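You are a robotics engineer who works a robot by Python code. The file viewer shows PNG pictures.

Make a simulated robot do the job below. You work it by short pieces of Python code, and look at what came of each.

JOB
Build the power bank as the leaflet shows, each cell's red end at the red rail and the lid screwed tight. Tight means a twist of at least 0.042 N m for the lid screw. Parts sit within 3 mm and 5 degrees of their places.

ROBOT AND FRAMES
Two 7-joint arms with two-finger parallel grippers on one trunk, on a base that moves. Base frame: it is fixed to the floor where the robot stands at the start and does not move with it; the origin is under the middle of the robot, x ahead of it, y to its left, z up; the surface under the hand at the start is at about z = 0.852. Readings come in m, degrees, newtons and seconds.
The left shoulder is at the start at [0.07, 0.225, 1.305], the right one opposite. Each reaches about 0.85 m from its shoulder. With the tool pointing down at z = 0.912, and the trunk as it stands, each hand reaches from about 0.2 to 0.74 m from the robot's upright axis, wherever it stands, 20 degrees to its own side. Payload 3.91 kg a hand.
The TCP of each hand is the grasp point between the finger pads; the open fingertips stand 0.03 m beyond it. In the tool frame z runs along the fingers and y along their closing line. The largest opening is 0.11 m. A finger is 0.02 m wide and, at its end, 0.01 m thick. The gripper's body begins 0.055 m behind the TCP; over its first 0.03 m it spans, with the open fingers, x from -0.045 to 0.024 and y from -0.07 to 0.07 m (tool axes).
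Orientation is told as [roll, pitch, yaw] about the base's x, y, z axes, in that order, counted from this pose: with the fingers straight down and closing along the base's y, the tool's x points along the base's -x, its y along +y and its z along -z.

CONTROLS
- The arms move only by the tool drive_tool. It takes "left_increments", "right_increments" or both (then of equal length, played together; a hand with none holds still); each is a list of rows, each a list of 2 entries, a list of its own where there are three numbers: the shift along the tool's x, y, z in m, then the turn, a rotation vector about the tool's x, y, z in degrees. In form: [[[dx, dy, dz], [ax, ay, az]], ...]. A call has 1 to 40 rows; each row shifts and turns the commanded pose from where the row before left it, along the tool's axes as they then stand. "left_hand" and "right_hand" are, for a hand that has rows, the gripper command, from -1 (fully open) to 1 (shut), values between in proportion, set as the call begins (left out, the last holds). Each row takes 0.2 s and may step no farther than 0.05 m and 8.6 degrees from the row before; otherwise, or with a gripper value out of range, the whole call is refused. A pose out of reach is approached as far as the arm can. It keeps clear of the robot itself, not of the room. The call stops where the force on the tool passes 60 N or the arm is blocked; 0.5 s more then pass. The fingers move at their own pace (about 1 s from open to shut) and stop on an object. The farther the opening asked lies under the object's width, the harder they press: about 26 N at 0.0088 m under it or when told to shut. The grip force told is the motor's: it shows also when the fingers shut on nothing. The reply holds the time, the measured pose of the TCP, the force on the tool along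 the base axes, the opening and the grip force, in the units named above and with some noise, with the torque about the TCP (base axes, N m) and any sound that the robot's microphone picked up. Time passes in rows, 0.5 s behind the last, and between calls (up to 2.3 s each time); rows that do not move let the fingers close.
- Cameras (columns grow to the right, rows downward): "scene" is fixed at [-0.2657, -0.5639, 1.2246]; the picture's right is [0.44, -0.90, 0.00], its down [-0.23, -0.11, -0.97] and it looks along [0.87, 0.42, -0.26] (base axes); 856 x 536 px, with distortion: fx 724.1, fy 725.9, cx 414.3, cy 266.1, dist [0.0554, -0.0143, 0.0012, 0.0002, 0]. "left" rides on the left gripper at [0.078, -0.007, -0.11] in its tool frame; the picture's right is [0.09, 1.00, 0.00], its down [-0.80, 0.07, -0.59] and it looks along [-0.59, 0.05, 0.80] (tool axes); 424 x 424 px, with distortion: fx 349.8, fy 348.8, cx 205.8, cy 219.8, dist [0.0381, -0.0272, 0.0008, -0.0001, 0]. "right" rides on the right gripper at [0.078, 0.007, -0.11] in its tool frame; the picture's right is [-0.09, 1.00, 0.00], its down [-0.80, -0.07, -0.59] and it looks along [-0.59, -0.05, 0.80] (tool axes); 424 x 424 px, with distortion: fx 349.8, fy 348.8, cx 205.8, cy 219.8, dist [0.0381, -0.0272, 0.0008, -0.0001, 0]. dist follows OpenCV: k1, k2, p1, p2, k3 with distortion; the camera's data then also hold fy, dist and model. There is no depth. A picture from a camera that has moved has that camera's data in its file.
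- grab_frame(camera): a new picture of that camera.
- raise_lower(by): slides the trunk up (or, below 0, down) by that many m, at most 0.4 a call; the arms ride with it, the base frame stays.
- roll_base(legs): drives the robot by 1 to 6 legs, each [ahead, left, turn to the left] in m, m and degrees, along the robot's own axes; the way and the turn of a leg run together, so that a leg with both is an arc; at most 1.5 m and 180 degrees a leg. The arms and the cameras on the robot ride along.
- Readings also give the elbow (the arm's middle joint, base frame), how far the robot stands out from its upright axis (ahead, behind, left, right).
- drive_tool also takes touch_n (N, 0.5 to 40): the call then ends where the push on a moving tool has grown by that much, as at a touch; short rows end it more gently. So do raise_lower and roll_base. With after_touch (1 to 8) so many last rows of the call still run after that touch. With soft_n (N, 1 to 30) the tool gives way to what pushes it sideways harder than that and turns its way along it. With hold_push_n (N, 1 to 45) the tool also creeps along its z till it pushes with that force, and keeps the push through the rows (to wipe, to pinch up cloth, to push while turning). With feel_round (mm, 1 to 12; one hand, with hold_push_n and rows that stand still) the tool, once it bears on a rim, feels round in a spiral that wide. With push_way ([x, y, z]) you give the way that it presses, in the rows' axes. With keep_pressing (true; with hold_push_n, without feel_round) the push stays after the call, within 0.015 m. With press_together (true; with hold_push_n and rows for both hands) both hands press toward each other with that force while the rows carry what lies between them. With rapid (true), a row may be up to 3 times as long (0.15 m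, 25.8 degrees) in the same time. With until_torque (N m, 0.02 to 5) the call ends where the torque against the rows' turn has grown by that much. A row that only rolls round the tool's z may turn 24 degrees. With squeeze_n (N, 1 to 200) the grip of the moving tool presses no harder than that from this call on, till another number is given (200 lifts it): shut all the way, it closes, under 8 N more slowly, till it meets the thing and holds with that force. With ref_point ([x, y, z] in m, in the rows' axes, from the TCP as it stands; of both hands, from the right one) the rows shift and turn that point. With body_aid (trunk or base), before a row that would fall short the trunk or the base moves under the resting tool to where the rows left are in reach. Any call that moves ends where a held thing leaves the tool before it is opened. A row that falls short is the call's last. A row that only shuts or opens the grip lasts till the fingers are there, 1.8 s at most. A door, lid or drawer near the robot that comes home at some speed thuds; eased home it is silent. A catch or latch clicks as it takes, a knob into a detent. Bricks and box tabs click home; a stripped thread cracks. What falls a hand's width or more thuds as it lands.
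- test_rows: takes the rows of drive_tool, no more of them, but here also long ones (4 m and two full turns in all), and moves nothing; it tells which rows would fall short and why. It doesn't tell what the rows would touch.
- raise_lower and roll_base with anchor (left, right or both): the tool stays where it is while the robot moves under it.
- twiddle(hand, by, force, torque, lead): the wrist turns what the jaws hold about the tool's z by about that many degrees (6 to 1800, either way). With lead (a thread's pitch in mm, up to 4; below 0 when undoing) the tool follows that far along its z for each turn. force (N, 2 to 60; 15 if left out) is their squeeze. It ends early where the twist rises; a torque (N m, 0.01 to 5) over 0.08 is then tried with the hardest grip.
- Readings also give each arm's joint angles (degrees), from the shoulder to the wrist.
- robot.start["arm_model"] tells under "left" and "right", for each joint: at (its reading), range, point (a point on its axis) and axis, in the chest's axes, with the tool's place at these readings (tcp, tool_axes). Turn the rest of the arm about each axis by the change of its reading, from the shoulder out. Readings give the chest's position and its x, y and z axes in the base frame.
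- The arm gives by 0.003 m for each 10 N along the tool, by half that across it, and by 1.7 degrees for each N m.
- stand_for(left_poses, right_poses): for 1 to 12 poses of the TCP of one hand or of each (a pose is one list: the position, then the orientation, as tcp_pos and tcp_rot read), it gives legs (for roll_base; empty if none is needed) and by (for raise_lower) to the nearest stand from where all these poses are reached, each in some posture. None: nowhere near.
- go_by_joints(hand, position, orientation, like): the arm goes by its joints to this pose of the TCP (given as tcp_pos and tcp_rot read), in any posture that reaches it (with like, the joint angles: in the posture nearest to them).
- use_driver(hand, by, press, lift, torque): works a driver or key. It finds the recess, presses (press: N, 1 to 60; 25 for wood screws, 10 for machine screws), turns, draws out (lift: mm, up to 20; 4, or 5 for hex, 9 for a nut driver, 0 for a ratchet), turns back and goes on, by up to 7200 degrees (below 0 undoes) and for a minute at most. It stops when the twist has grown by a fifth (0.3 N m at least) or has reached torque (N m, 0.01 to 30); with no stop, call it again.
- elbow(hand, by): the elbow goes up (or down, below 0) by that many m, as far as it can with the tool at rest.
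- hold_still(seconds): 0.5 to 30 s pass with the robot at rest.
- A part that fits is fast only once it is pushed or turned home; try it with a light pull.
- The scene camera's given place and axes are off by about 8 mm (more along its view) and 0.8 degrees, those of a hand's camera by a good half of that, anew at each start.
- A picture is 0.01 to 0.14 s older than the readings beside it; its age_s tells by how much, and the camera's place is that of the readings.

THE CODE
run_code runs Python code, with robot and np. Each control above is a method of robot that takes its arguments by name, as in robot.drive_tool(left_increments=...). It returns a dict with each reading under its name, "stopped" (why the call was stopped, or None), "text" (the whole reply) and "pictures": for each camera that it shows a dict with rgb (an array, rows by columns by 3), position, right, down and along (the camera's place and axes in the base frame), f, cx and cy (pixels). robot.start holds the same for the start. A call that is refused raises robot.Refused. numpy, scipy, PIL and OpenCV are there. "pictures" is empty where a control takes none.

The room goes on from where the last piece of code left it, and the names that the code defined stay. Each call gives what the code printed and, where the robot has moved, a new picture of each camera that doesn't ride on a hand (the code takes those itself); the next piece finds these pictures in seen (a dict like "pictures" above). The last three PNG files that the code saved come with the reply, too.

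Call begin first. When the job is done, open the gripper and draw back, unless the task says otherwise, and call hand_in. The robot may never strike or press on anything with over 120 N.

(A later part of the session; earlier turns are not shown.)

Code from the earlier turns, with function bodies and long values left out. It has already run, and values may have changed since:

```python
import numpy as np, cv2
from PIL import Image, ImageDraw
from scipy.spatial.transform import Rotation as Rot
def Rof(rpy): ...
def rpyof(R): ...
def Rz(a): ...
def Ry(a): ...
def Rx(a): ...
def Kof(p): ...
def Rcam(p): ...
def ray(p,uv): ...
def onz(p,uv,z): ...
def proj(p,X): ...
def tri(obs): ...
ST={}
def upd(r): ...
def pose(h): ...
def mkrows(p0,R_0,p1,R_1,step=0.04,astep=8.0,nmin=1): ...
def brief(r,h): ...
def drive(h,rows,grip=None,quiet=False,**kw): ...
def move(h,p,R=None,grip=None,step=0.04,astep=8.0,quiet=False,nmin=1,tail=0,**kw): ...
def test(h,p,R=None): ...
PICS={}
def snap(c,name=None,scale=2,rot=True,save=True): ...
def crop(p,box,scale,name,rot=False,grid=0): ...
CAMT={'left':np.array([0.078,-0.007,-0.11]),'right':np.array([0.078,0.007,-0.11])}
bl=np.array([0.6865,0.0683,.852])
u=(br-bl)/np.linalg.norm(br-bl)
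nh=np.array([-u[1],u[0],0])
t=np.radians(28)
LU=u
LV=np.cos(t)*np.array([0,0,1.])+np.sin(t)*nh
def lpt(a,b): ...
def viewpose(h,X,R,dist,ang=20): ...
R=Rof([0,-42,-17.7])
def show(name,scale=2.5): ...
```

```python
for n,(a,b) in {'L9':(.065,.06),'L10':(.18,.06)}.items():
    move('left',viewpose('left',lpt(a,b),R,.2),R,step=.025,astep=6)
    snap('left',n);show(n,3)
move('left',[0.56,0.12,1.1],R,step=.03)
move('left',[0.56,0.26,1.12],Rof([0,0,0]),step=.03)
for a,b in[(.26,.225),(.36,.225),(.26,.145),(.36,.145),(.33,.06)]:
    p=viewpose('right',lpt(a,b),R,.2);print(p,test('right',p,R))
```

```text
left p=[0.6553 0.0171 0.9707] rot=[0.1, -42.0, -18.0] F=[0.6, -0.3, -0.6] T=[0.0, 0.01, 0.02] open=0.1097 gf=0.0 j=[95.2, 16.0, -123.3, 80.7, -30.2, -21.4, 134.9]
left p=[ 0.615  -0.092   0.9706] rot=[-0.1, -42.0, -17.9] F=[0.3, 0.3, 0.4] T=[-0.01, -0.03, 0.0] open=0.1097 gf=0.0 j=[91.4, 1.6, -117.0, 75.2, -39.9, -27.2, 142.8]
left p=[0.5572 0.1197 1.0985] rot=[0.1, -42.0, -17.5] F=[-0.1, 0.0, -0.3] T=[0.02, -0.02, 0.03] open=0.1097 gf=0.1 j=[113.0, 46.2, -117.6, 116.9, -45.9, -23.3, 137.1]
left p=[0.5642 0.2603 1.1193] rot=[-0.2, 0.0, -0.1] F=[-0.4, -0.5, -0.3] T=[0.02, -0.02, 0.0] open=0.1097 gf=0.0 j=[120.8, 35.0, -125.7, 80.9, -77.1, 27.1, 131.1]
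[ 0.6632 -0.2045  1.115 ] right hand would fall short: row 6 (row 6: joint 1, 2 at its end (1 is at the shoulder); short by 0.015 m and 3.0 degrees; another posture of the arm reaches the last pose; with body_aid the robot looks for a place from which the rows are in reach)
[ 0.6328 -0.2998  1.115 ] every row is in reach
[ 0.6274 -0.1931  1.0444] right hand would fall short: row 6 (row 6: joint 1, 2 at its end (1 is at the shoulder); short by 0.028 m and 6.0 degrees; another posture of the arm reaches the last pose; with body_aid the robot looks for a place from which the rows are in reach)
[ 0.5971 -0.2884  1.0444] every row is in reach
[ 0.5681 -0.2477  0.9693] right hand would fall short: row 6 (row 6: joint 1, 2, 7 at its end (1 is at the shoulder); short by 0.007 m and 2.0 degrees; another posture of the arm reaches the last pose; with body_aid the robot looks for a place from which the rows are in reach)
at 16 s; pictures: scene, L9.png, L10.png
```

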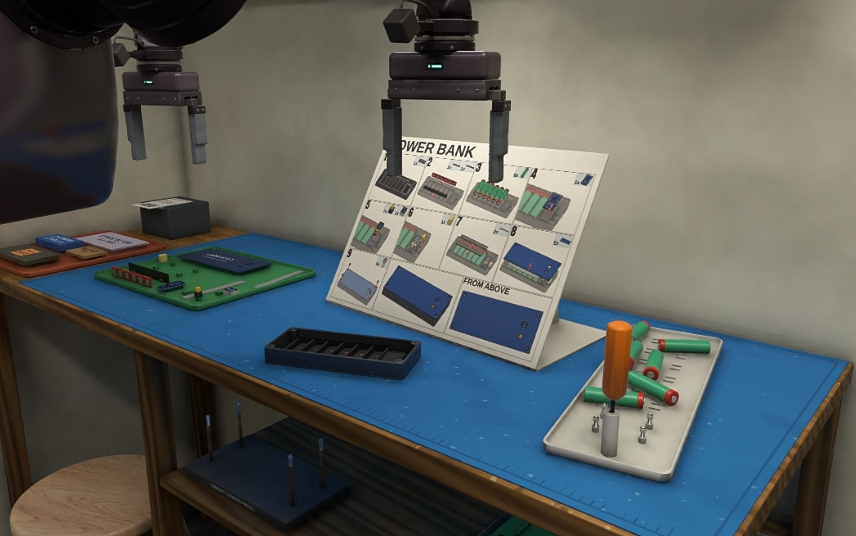

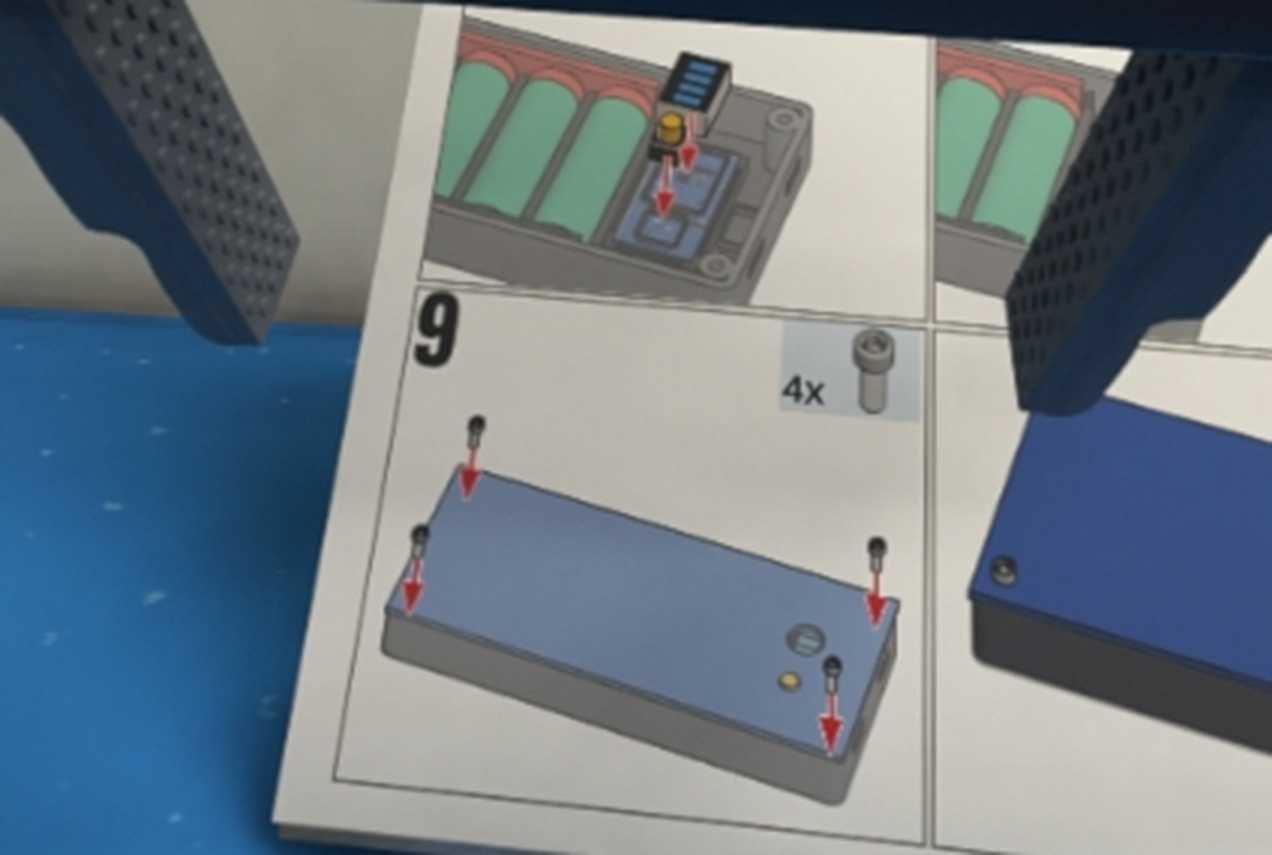

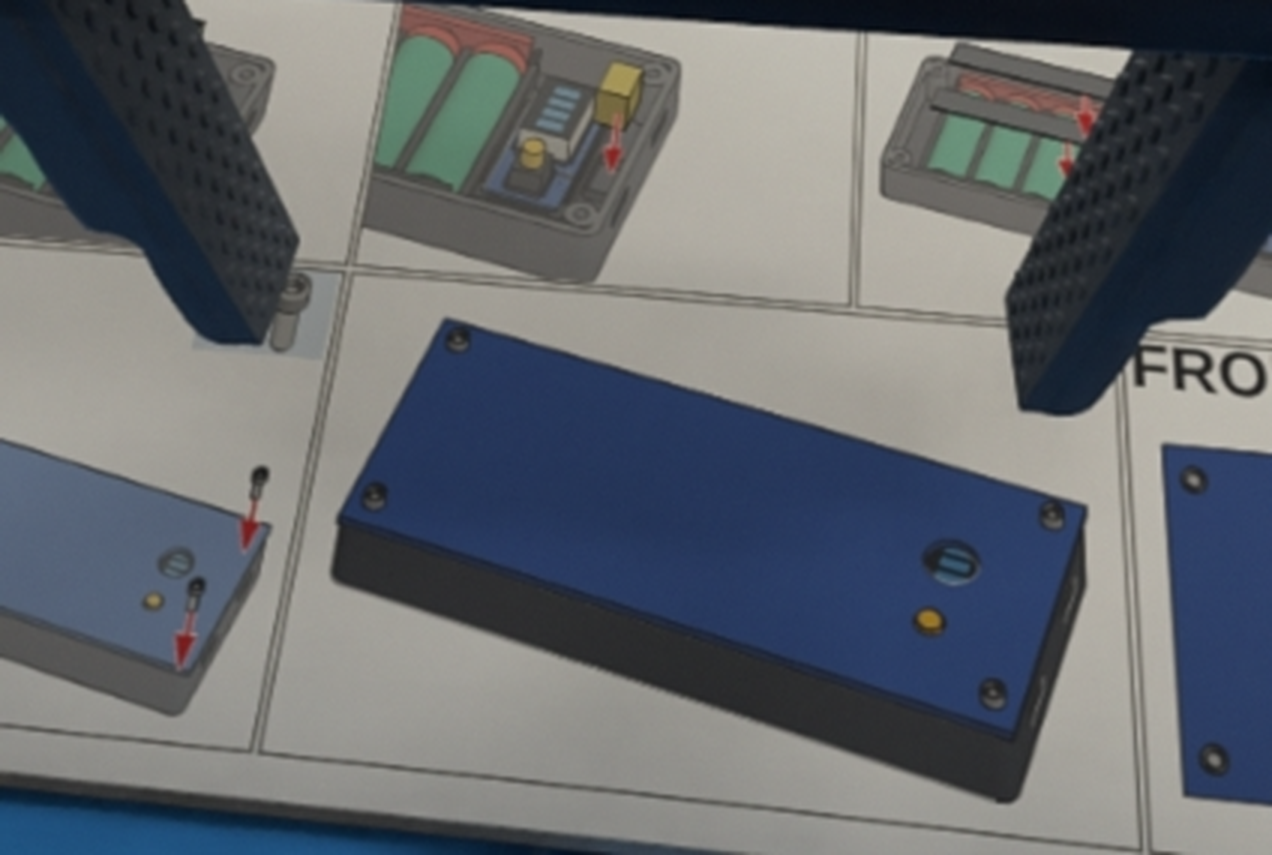

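```python
src3=r'''
from scipy.optimize import least_squares
AM=robot.start['arm_model']
def fk(h,q,chest=None,full=False):
    m=AM[h];R=np.eye(3);t=np.zeros(3);pts=[]
    for i in range(7):
        a=np.array(m['axis'][i]);a=a/np.linalg.norm(a);p=np.array(m['point'][i])
        pts.append(R@p+t)
        Ri=Rot.from_rotvec(a*np.radians(q[i]-m['at'][i])).as_matrix()
        t=R@(p-Ri@p)+t;R=R@Ri
    P=R@np.array(m['tcp'])+t;Rt=R@np.array(m['tool_axes']).T
    cp=np.array(ST['chest position']) if chest is None else chest[0]
    cR=np.array(ST['chest axes']).T if chest is None else chest[1]
    if full: return cp+cR@P,cR@Rt,cp+np.array(pts)@cR.T
    return cp+cR@P,cR@Rt
def ik(h,p,R,q0,chest=None,w=0.02):
    rg=np.array(AM[h]['range']);mid=rg.mean(1);hw=(rg[:,1]-rg[:,0])/2
    def f(q):
        P,Rt=fk(h,q,chest)
        return np.r_[(P-p)*100,Rot.from_matrix(Rt@R.T).as_rotvec()*30,w*((q-mid)/hw)**3]
    s=least_squares(f,np.clip(q0,rg[:,0]+.1,rg[:,1]-.1),bounds=(rg[:,0],rg[:,1]),max_nfev=60,x_scale=50)
    return s.x,np.linalg.norm(s.fun[:6]),np.min(np.minimum(s.x-rg[:,0],rg[:,1]-s.x))
def iks(h,p,R,n=20,chest=None):
    rg=np.array(AM[h]['range']);out=[];rs=np.random.RandomState(0)
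    for i in range(n):
        q,e,m=ik(h,np.array(p),R,rs.uniform(rg[:,0],rg[:,1]),chest,w=.2)
        if e<.1 and not any(np.abs(q-o[0]).max()<20 for o in out): out.append((q,m))
    return sorted(out,key=lambda o:-o[1])
'''
open('h3.py','w').write(src3);exec(src3)
for h in('left','right'):
    P,Rt=fk(h,ST[h+'_joint angles']);print(P-pose(h)[0],rpyof(Rt))
for p,rp in [([.45,-.25,1.14],[0,0,0]),([.48,-.1,.92],[0,0,0]),([.48,-.1,.92],[0,0,90]),([.48,-.1,.92],[0,0,-90]),([.62,-.2,1.04],[0,-42,-17])]:
    print(p,rp)
    for q,m in iks('right',p,Rof(rp),14): print('  ',q.round(0),round(m),fk('right',q,full=True)[2][3])
```

```text
[-0.0052  0.0011  0.0019] [-0.2285 -0.2446 -0.0884]
[-0.0046  0.0015  0.001 ] [ 0.0287 -0.0623 -0.0823]
[0.45, -0.25, 1.14] [0, 0, 0]
[0.48, -0.1, 0.92] [0, 0, 0]
   [  14.    1.  -25.   96.   22. -109.    3.] 6 [ 0.1594 -0.2237  1.0165]
[0.48, -0.1, 0.92] [0, 0, 90]
   [  93.   23. -117.   90.  -64.    3.   67.] 20 [ 0.3535 -0.3247  1.3089]
   [  13.    1.  -24.   96.   19. -109.  -85.] 6 [ 0.1572 -0.2209  1.0158]
[0.48, -0.1, 0.92] [0, 0, -90]
   [  94.   22. -119.   90.  -63.    4. -112.] 21 [ 0.3542 -0.3224  1.3139]
   [  14.    2.  -26.   96.   26. -110.   91.] 5 [ 0.1623 -0.2275  1.0174]
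[0.62, -0.2, 1.04] [0, -42, -17]
   [ 24.  15. -29. 100.  37. -82.   8.] 33 [ 0.2065 -0.2945  1.045 ]
   [ 26.  21. -21. 101. -27. -83.  65.] 32 [ 0.2096 -0.3255  1.0572]
   [ 60.  38. -59.  93. -75. -59. 138.] 9 [ 0.2886 -0.3965  1.1895]
at 16 s; pictures: none, as the robot has not moved
```

```python
r=upd(robot.raise_lower(by=0.1));print(r['text'])
p=[0.45,-0.27,1.22];Rr=Rof([0,0,60])
q,e,m=ik('right',np.array(p),Rr,[110,35,-115,100,-70,20,100],w=.2);print(q,e,m)
try:
    r=upd(robot.go_by_joints(hand='right',position=p,orientation=[0,0,60],like=q.tolist()));print(r['text'])
except robot.Refused as ex: print('ref',ex)
```

```text
clock: 17.8
left_tcp_pos: [0.5654, 0.2612, 1.2186]
left_tcp_rot: [-0.2, 0.0, -0.1]
left_ft_force: [-0.1, 0.2, 0.5]
left_wrist_torque: [0.01, -0.02, 0.0]
left_opening: 0.1097
left_grip_force: 0.1
left_joint angles: [121.1, 35.1, -125.9, 81.0, -77.1, 27.2, 131.1]
left_elbow: [0.2913, 0.3848, 1.5226]
right_tcp_pos: [0.4457, -0.2533, 1.2395]
right_tcp_rot: [0.2, 0.2, 0.0]
right_ft_force: [-0.1, -0.7, 1.2]
right_wrist_torque: [0.02, 0.0, 0.01]
right_opening: 0.11
right_grip_force: 0.0
right_joint angles: [-33.0, 137.3, 36.7, 114.8, -65.9, 31.1, 149.8]
right_elbow: [0.2123, -0.4215, 1.5848]
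trunk travel left (down, up): [-0.9, 0.04]
robot x, y, heading: [-0.0034, 0.0016, -0.0]
stands out: [0.616, 0.265, 0.465, 0.5]
chest position: [0.0066, 0.0, 1.4021]
chest axes: [[1.0, 0.0, -0.0046], [0.0, 1.0, 0.0002], [0.0046, -0.0002, 1.0]]
[ 134.6672   50.5654 -131.6348  111.0234  -75.9692   23.1223   83.2289] 0.0016676629367004384 8.030807907558966
clock: 24.4
left_tcp_pos: [0.5655, 0.2609, 1.2191]
left_tcp_rot: [-0.2, -0.1, -0.1]
left_ft_force: [-0.7, -0.9, -0.2]
left_wrist_torque: [0.0, 0.0, -0.01]
left_opening: 0.1097
left_grip_force: 0.1
left_joint angles: [120.9, 35.0, -126.1, 81.1, -76.6, 27.1, 131.3]
left_elbow: [0.2953, 0.3828, 1.5269]
right_tcp_pos: [0.4512, -0.2713, 1.2209]
right_tcp_rot: [0.2, 0.0, 59.9]
right_ft_force: [0.9, -0.2, -0.1]
right_wrist_torque: [-0.01, 0.01, 0.0]
right_opening: 0.11
right_grip_force: 0.0
right_joint angles: [134.6, 51.3, -131.2, 112.1, -76.2, 22.6, 83.9]
right_elbow: [0.221, -0.445, 1.5365]
trunk travel left (down, up): [-0.9, 0.04]
robot x, y, heading: [-0.0034, 0.0016, -0.0]
stands out: [0.616, 0.265, 0.465, 0.53]
chest position: [0.0059, -0.0004, 1.4046]
chest axes: [[1.0, 0.0, -0.0044], [0.0, 1.0, 0.0002], [0.0044, -0.0002, 1.0]]
at 24 s; pictures: scene
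```

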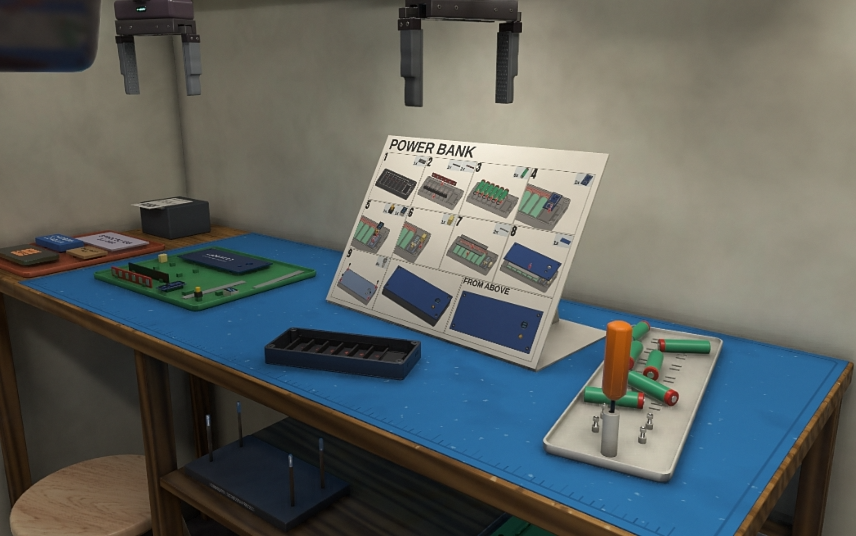

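```python
r=upd(robot.raise_lower(by=-0.08))
R=Rof([0,-42,-10])
move('right',[.52,-.25,1.16],Rof([0,-30,0]),step=.03)
for n,(a,b) in {'L3':(.26,.225),'L4':(.355,.225),'L8':(.355,.145),'L7':(.26,.145)}.items():
    p=viewpose('right',lpt(a,b),R,.2);t=test('right',p,R);print(t)
    if 'every' in t:
        move('right',p,R,step=.025,astep=6)
        snap('right',n);show(n,3)
```

```text
right p=[ 0.5193 -0.2501  1.1588] rot=[-0.2, -30.0, 0.2] F=[0.7, 0.7, 0.0] T=[0.01, 0.03, 0.01] open=0.11 gf=0.1 j=[128.9, 59.1, -121.5, 119.9, -66.9, -7.9, 147.9]
every row is in reach
right p=[ 0.6649 -0.2094  1.1139] rot=[-0.5, -42.1, -9.7] F=[-0.1, -0.3, -0.1] T=[-0.02, 0.01, 0.01] open=0.11 gf=0.0 j=[109.5, 37.2, -118.0, 92.2, -54.6, -23.2, 151.9]
every row is in reach
right p=[ 0.6321 -0.3035  1.115 ] rot=[0.1, -42.2, -9.9] F=[0.5, 1.0, 0.4] T=[-0.01, 0.02, 0.01] open=0.11 gf=0.1 j=[114.8, 54.4, -123.0, 100.7, -49.5, -22.5, 141.1]
every row is in reach
right p=[ 0.5977 -0.2904  1.0445] rot=[0.6, -41.8, -10.4] F=[0.1, 0.2, -0.2] T=[-0.03, 0.02, 0.0] open=0.11 gf=0.1 j=[104.7, 57.3, -122.3, 105.9, -42.8, -31.8, 139.9]
every row is in reach
right p=[ 0.6282 -0.1978  1.0457] rot=[0.1, -42.0, -10.0] F=[-1.7, 0.3, -0.4] T=[0.02, 0.01, 0.02] open=0.11 gf=0.0 j=[102.4, 38.9, -118.6, 98.3, -50.8, -32.3, 154.1]
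at 34 s; pictures: scene, L4.png, L8.png, L7.png
```

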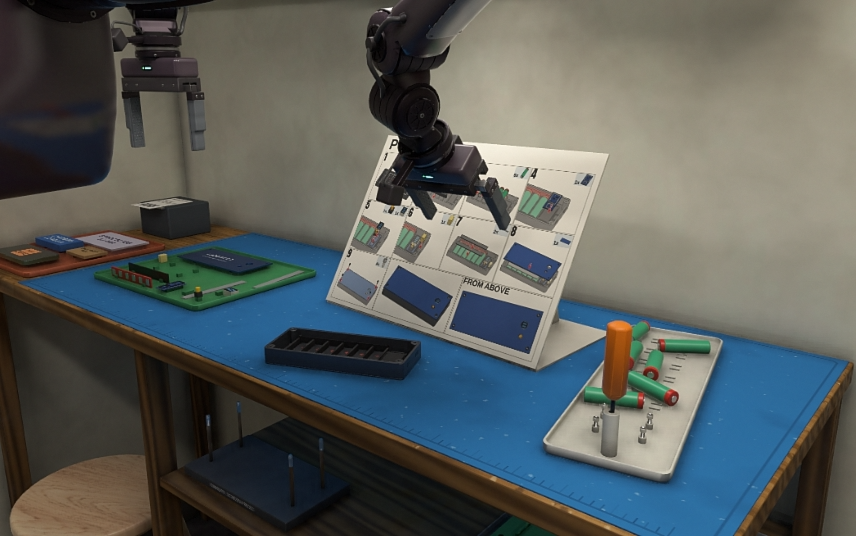

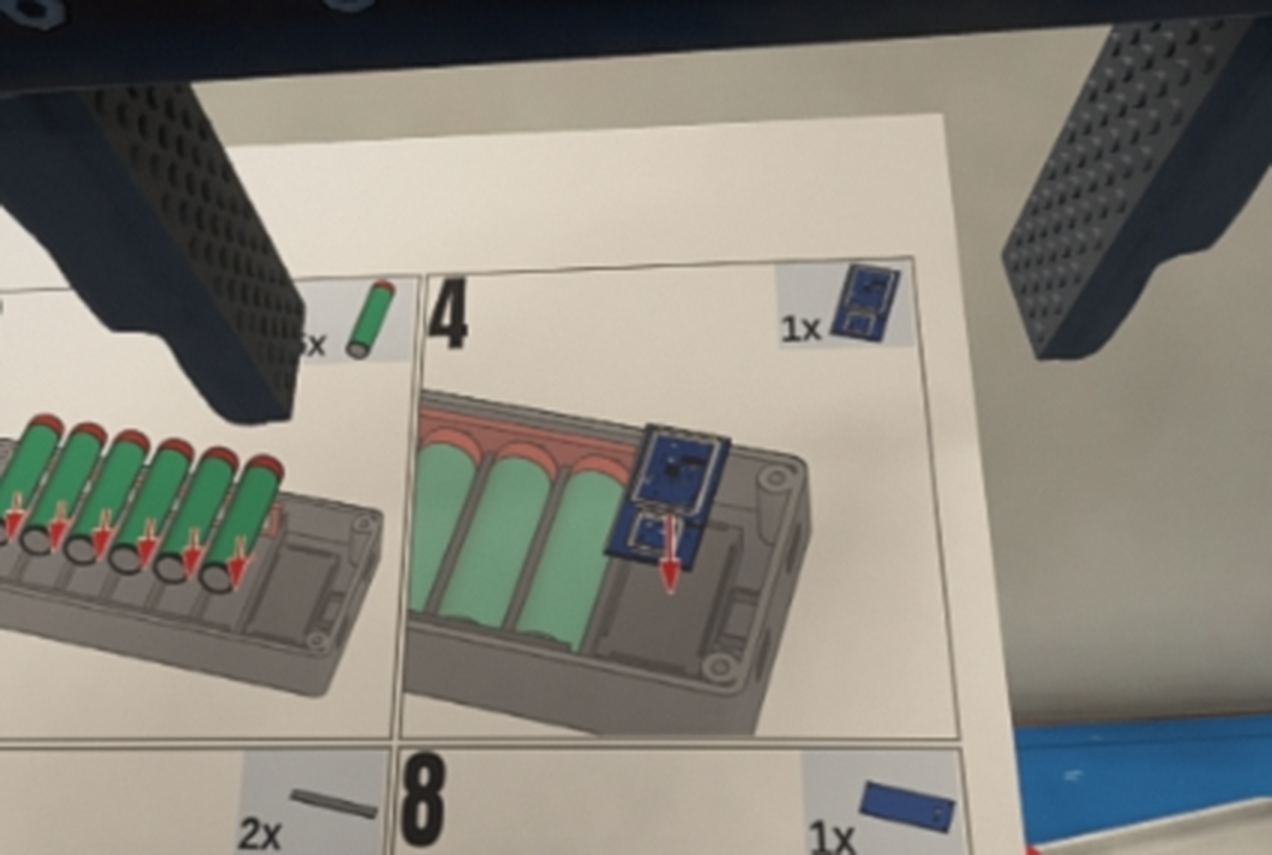

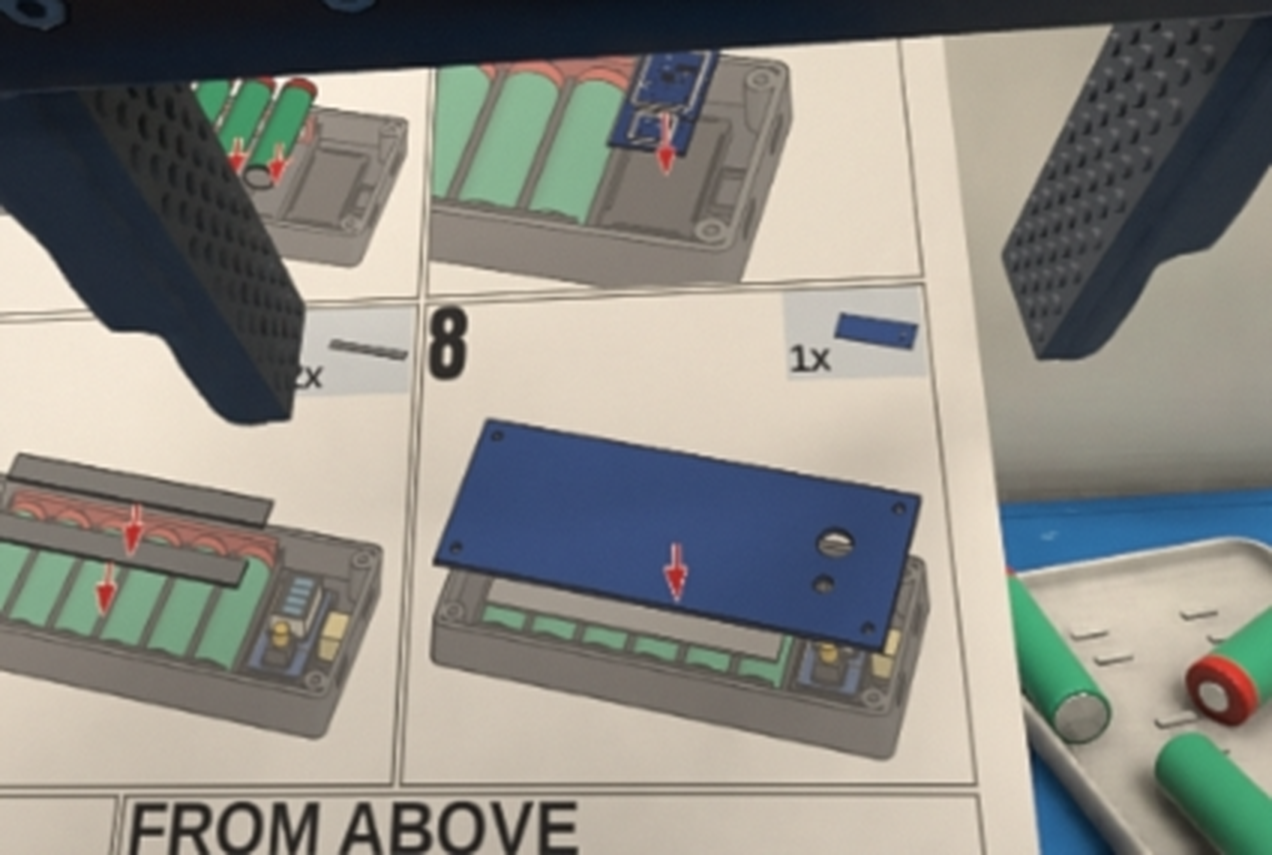

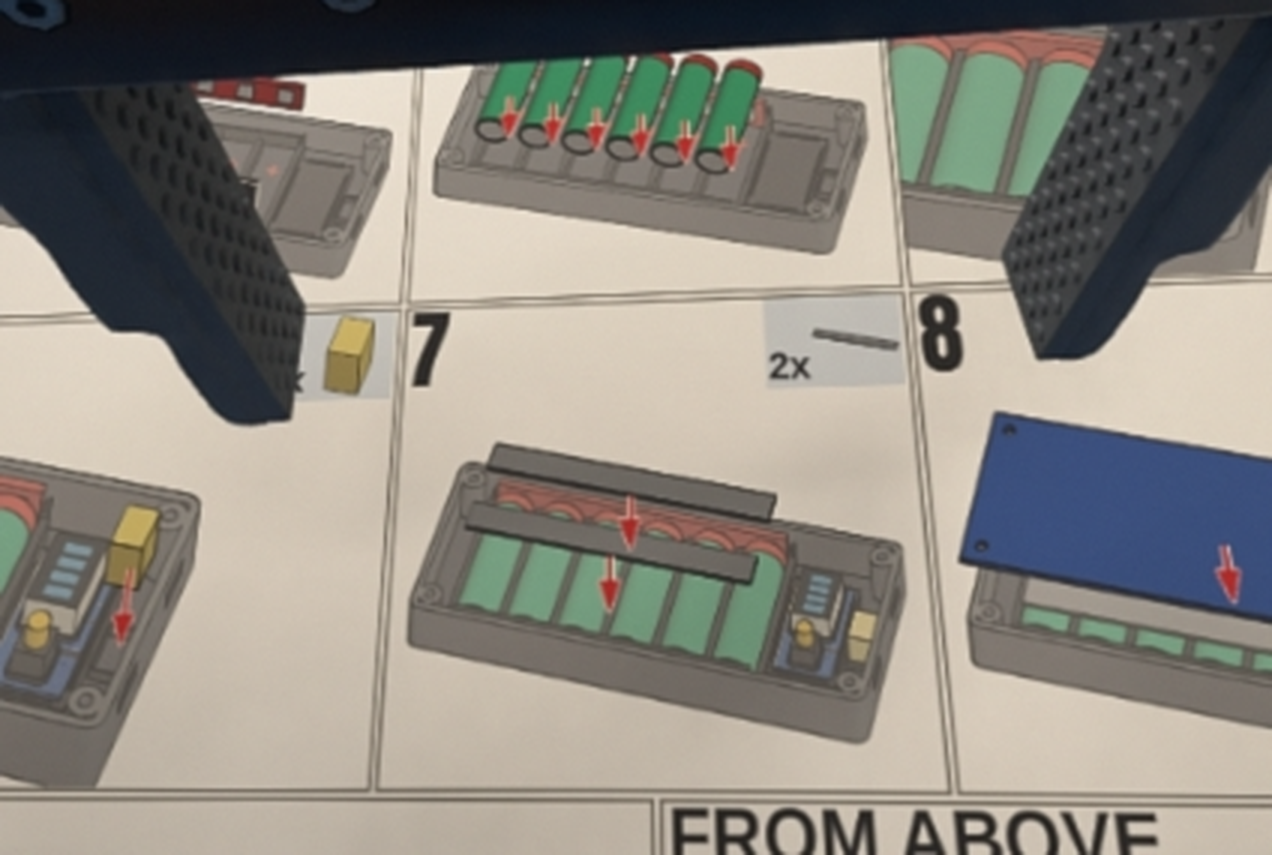

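```python
rs=np.random.RandomState(1)
for n,(a,b) in {'P7':(.26,.135),'P8':(.355,.135)}.items():
    for i in range(6):
        p=viewpose('right',lpt(a+rs.uniform(-.006,.006),b+rs.uniform(-.006,.006)),R,.19)
        move('right',p,R,step=.025,astep=6,quiet=True,tail=1)
        snap('right',f'{n}_{i}',save=False)
show('P8_0',3);show('L3',3)
p=viewpose('right',lpt(.33,.06),R,.2);print(test('right',p,R))
move('right',p,R,step=.025,astep=6)
snap('right','L11');show('L11',3)
import pickle;pickle.dump(PICS,open('pics.pkl','wb'))
```

```text
every row is in reach
right p=[ 0.5699 -0.2547  0.9681] rot=[-0.1, -42.0, -10.0] F=[0.8, 0.5, -0.6] T=[-0.01, 0.0, 0.01] open=0.11 gf=0.0 j=[90.6, 53.1, -119.5, 105.8, -35.4, -42.5, 139.0]
at 45 s; pictures: scene, P8_0.png, L3.png, L11.png
```

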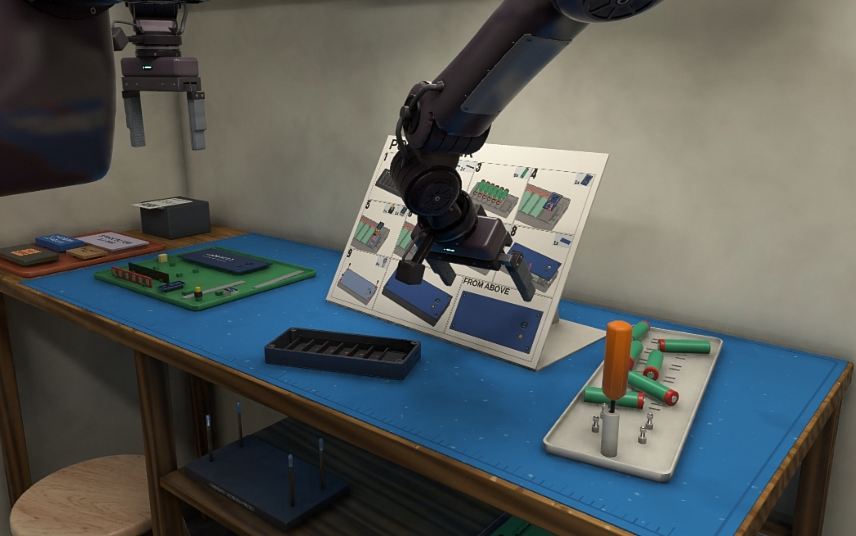

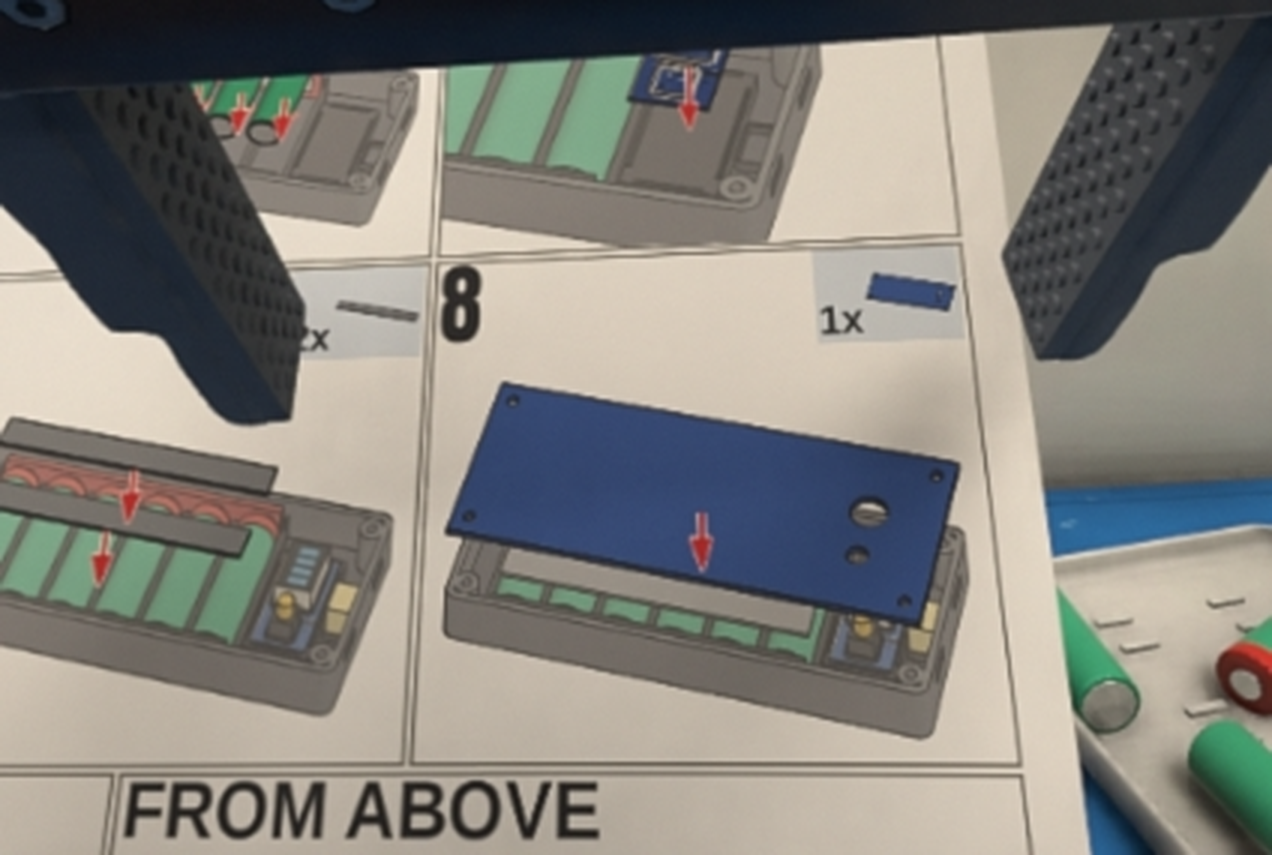

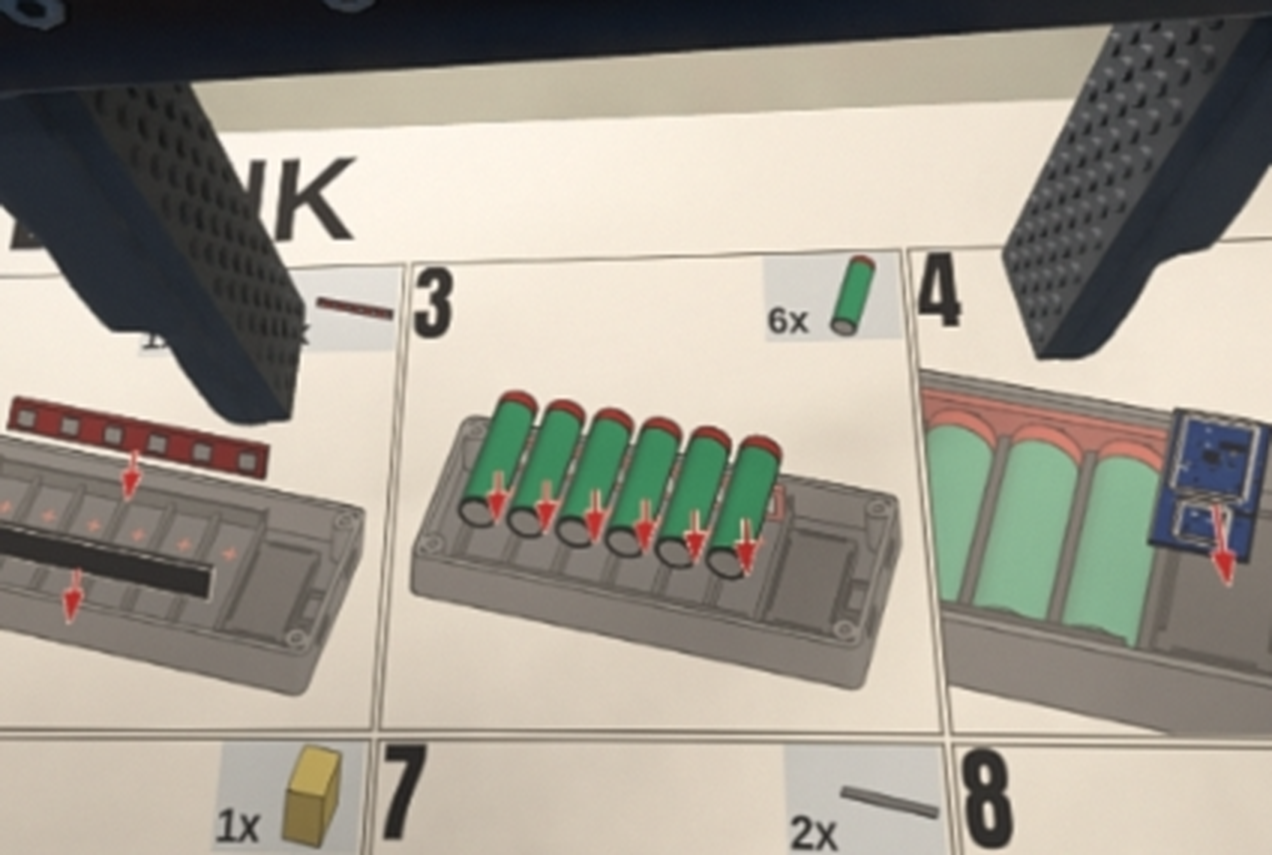

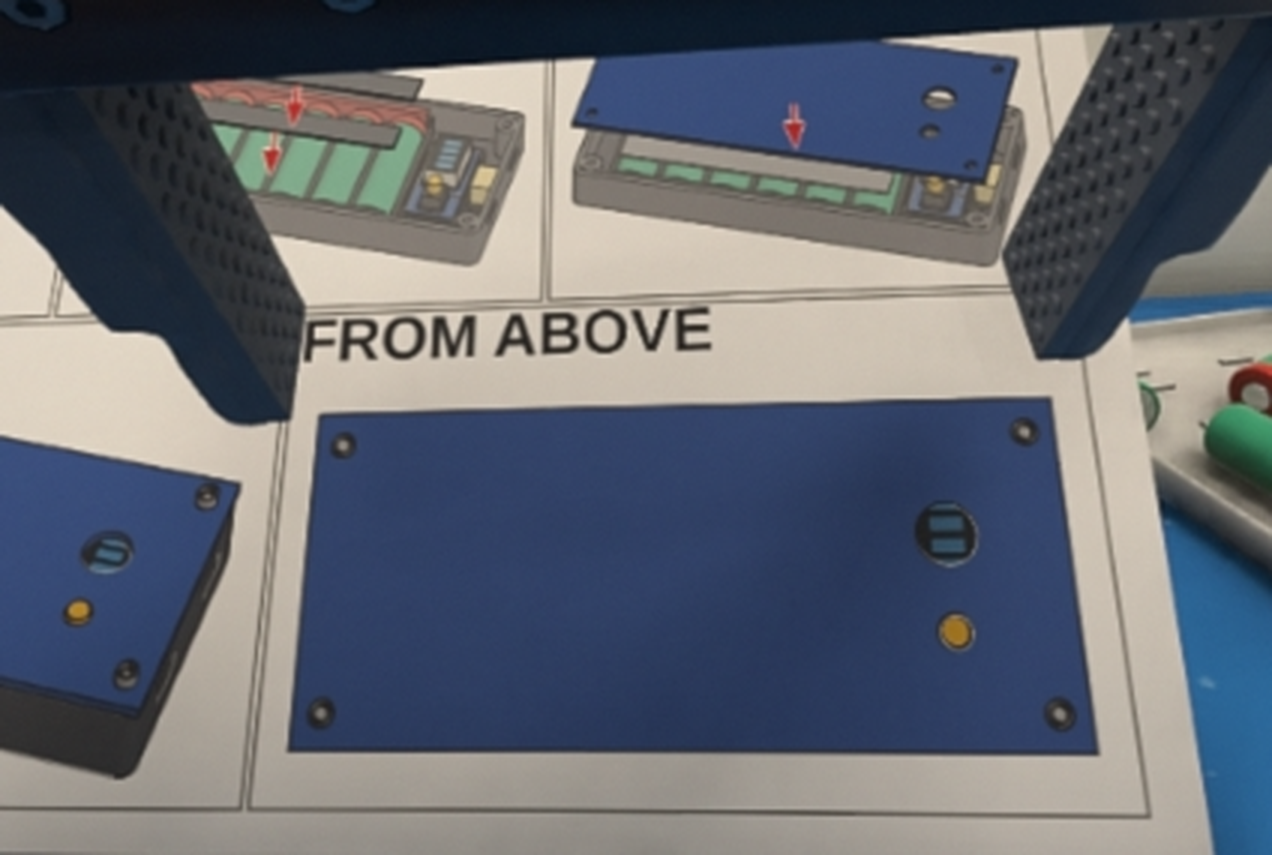

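```python
move('right',[0.50,-0.2,1.02],R,step=.03,quiet=True)
move('right',[0.52,-0.1,1.0],Rof([0,0,10]),step=.03,tail=1)
snap('right','C1');show('C1',3)
move('right',[0.53,-0.14,.93],Rof([0,0,10]),step=.03,tail=1)
snap('right','C2');show('C2',3)
move('right',[0.515,-0.04,.93],Rof([0,0,10]),step=.03,tail=1)
snap('right','C3');show('C3',3)
```

```text
right p=[ 0.5185 -0.0999  0.9993] rot=[0.1, -0.1, 10.2] F=[0.0, -0.1, 0.3] T=[0.02, -0.02, 0.0] open=0.11 gf=0.1 j=[94.9, 23.3, -108.5, 85.3, -73.5, 5.7, 142.0]
right p=[ 0.5301 -0.1405  0.9321] rot=[0.1, -0.1, 10.1] F=[0.3, 0.1, 0.0] T=[-0.03, 0.03, -0.03] open=0.11 gf=0.1 j=[89.2, 25.2, -114.1, 79.2, -65.4, 3.5, 135.0]
right p=[ 0.5164 -0.0376  0.9274] rot=[-0.1, 0.2, 9.6] F=[-0.5, -0.4, -0.7] T=[-0.03, 0.02, 0.0] open=0.11 gf=0.1 j=[85.9, 10.7, -110.9, 72.7, -68.0, 2.3, 143.6]
at 51 s; pictures: scene, C1.png, C2.png, C3.png
```

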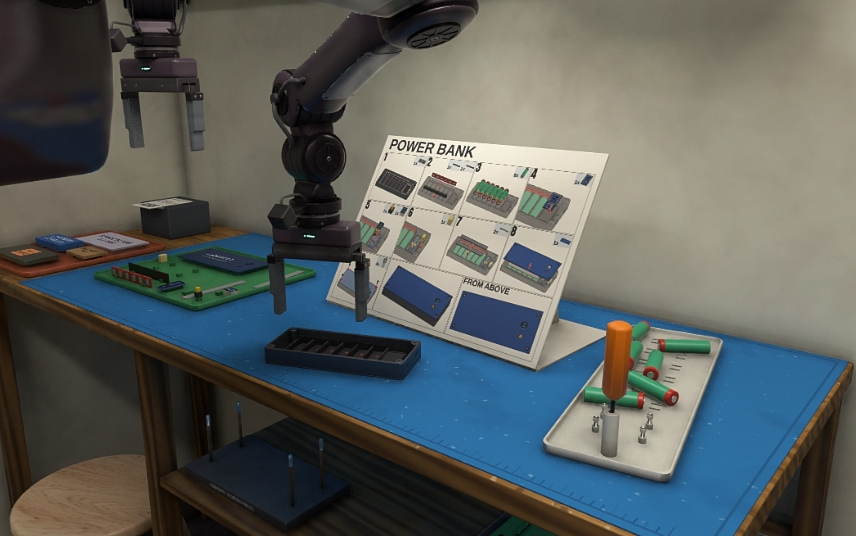

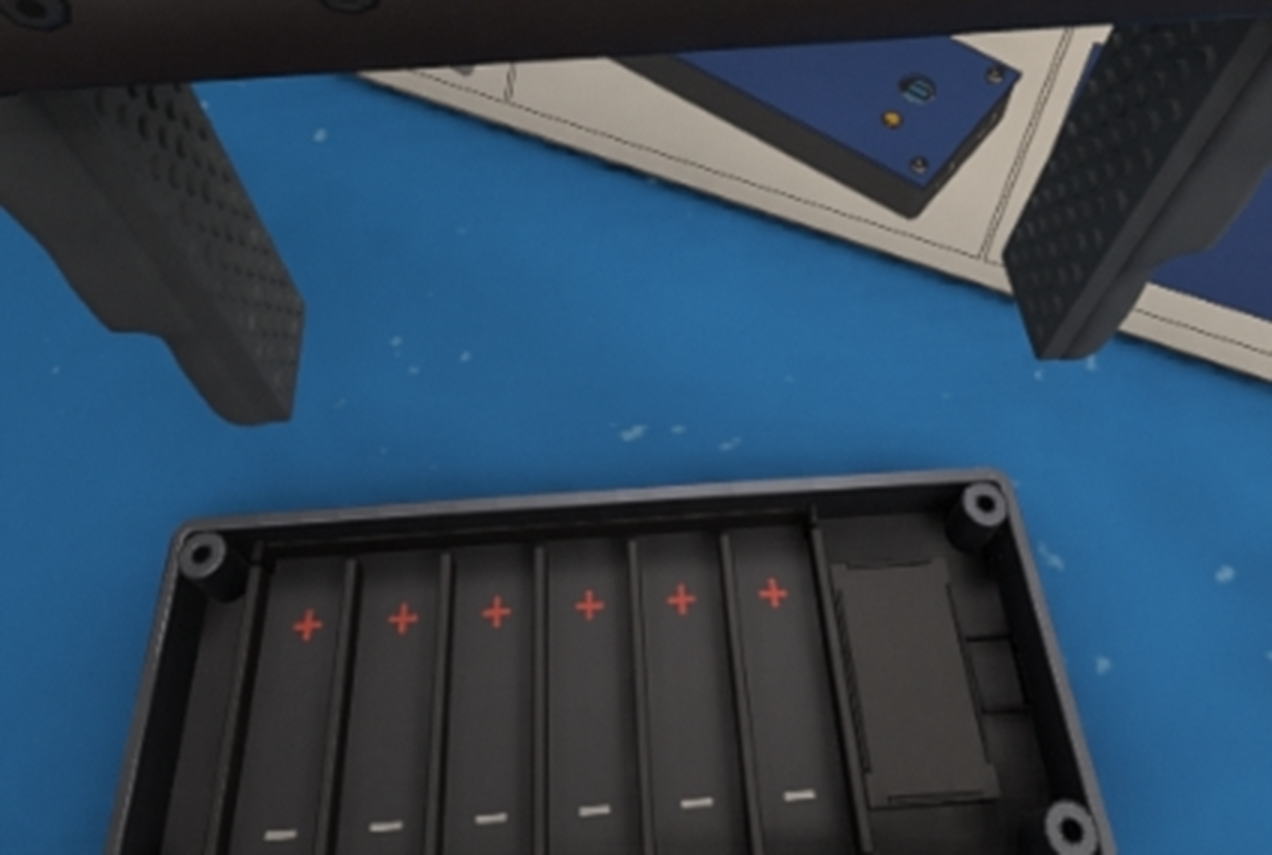

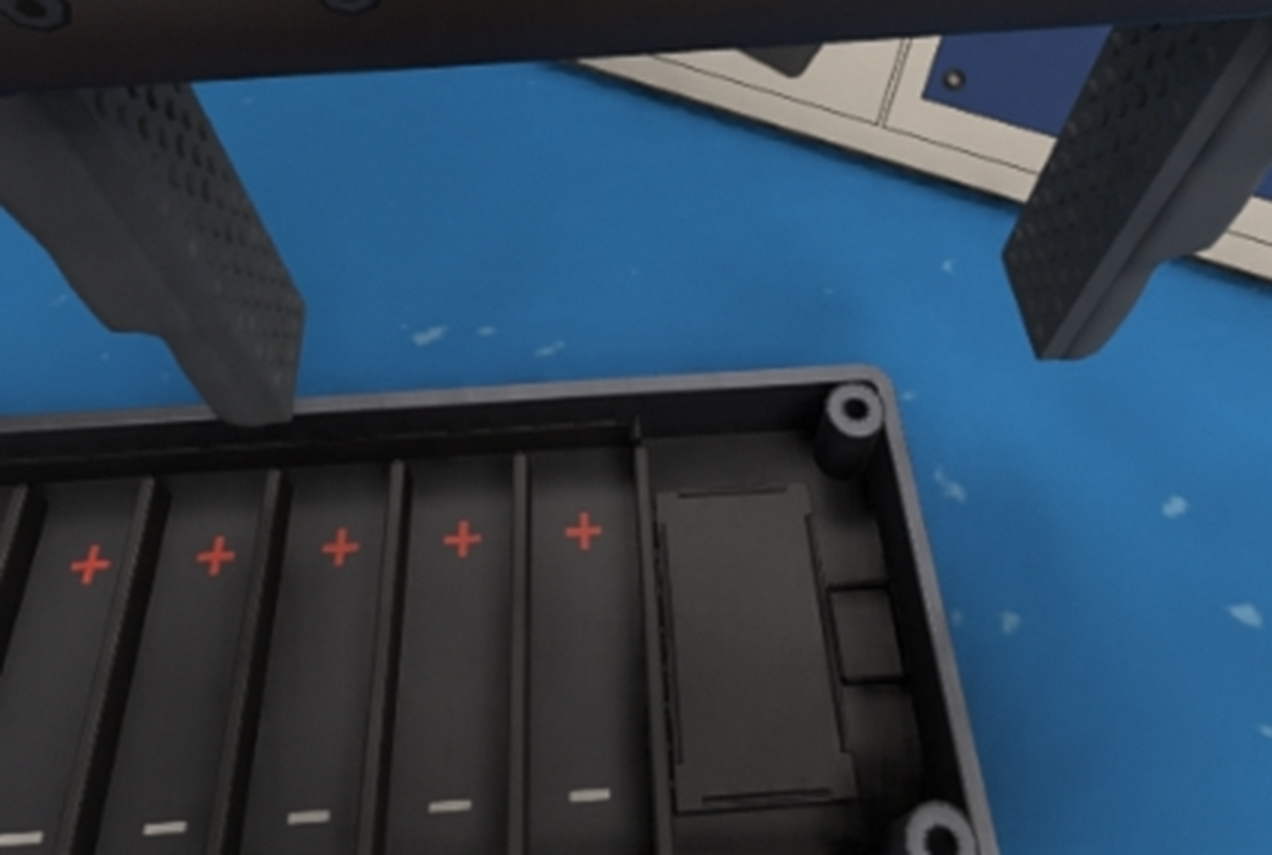

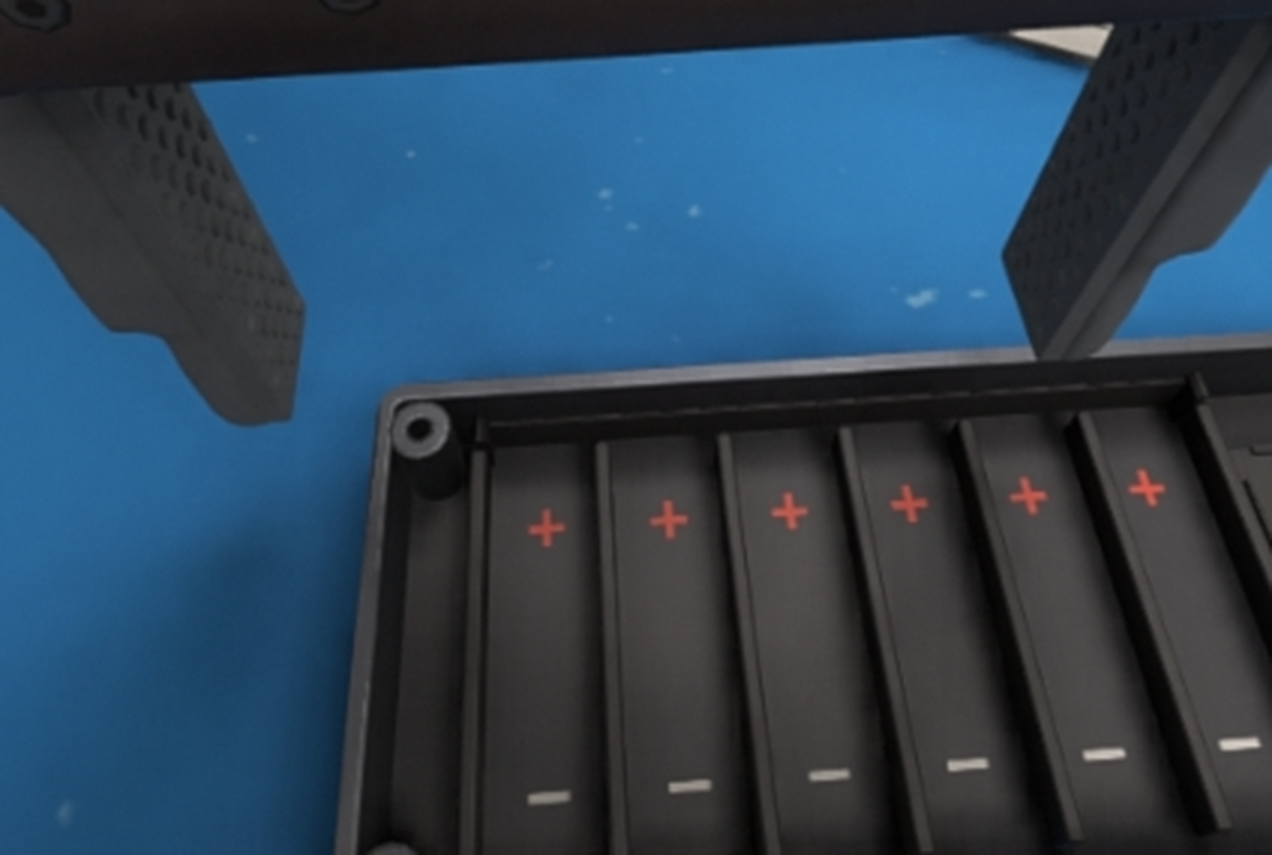

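```python
for i in range(5):
    r=upd(robot.hold_still(seconds=0.5));p=robot.grab_frame(camera='right')['pictures']['right']
    P,Rt=pose('right')
    print(P,r['right_tcp_rot'],r['right_ft_force'],Rt.T@(p['position']-P),Rt.T@p['along'],p['position'],p['along'],r['chest position'])
print(r['text'])
print(robot.grab_frame(camera='right').keys())
```

```text
[ 0.5165 -0.0372  0.9276] [-0.1, 0.1, 9.6] [-0.1, -0.5, 0.0] [ 0.0789  0.0077 -0.1097] [-0.5918 -0.0509  0.8045] [ 0.4376 -0.0425  1.0374] [ 0.5908  0.0469 -0.8054] [0.006, 0.0015, 1.3286]
[ 0.5165 -0.0374  0.9276] [-0.1, 0.1, 9.6] [-1.0, 0.2, 0.6] [ 0.079   0.0078 -0.1097] [-0.5918 -0.0507  0.8045] [ 0.4375 -0.0427  1.0374] [ 0.5908  0.0471 -0.8054] [0.006, 0.0013, 1.3286]
[ 0.5165 -0.0375  0.9276] [-0.1, 0.1, 9.6] [-0.1, 0.8, 0.0] [ 0.079   0.0079 -0.1097] [-0.5918 -0.0508  0.8046] [ 0.4375 -0.0427  1.0374] [ 0.5908  0.047  -0.8055] [0.006, 0.0013, 1.3286]
[ 0.5165 -0.0375  0.9276] [-0.1, 0.1, 9.6] [1.0, 0.5, 0.7] [ 0.079   0.0078 -0.1097] [-0.5918 -0.0508  0.8046] [ 0.4375 -0.0428  1.0374] [ 0.5908  0.047  -0.8055] [0.006, 0.0013, 1.3286]
[ 0.5165 -0.0375  0.9276] [-0.1, 0.1, 9.6] [0.3, 0.4, 0.1] [ 0.079   0.0078 -0.1097] [-0.5918 -0.0508  0.8045] [ 0.4375 -0.0428  1.0374] [ 0.5908  0.047  -0.8054] [0.006, 0.0013, 1.3286]
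clock: 53.7
left_tcp_pos: [0.5637, 0.2631, 1.1383]
left_tcp_rot: [-0.3, -0.1, -0.1]
left_ft_force: [-0.1, -0.2, -0.2]
left_mean force: [-0.08, -0.03, -0.1]
left_wrist_torque: [-0.01, 0.0, 0.04]
left_opening: 0.1097
left_grip_force: 0.0
left_joint angles: [120.7, 35.2, -126.3, 81.5, -76.1, 26.8, 131.6]
left_elbow: [0.2946, 0.3831, 1.4524]
right_tcp_pos: [0.5165, -0.0375, 0.9276]
right_tcp_rot: [-0.1, 0.1, 9.6]
right_ft_force: [0.3, 0.4, 0.1]
right_mean force: [-0.1, 0.37, -0.04]
right_wrist_torque: [-0.02, 0.0, -0.03]
right_opening: 0.11
right_grip_force: 0.2
right_joint angles: [85.9, 10.7, -110.9, 72.8, -68.0, 2.3, 143.6]
right_elbow: [0.368, -0.263, 1.3005]
trunk travel left (down, up): [-0.821, 0.119]
robot x, y, heading: [-0.0034, 0.0016, -0.0]
stands out: [0.616, 0.265, 0.467, 0.338]
chest position: [0.006, 0.0013, 1.3286]
chest axes: [[1.0, 0.0, -0.005], [0.0, 1.0, -0.001], [0.005, 0.001, 1.0]]
dict_keys(['stopped', 'text', 'taken', 'pictures'])
at 54 s; pictures: scene
```

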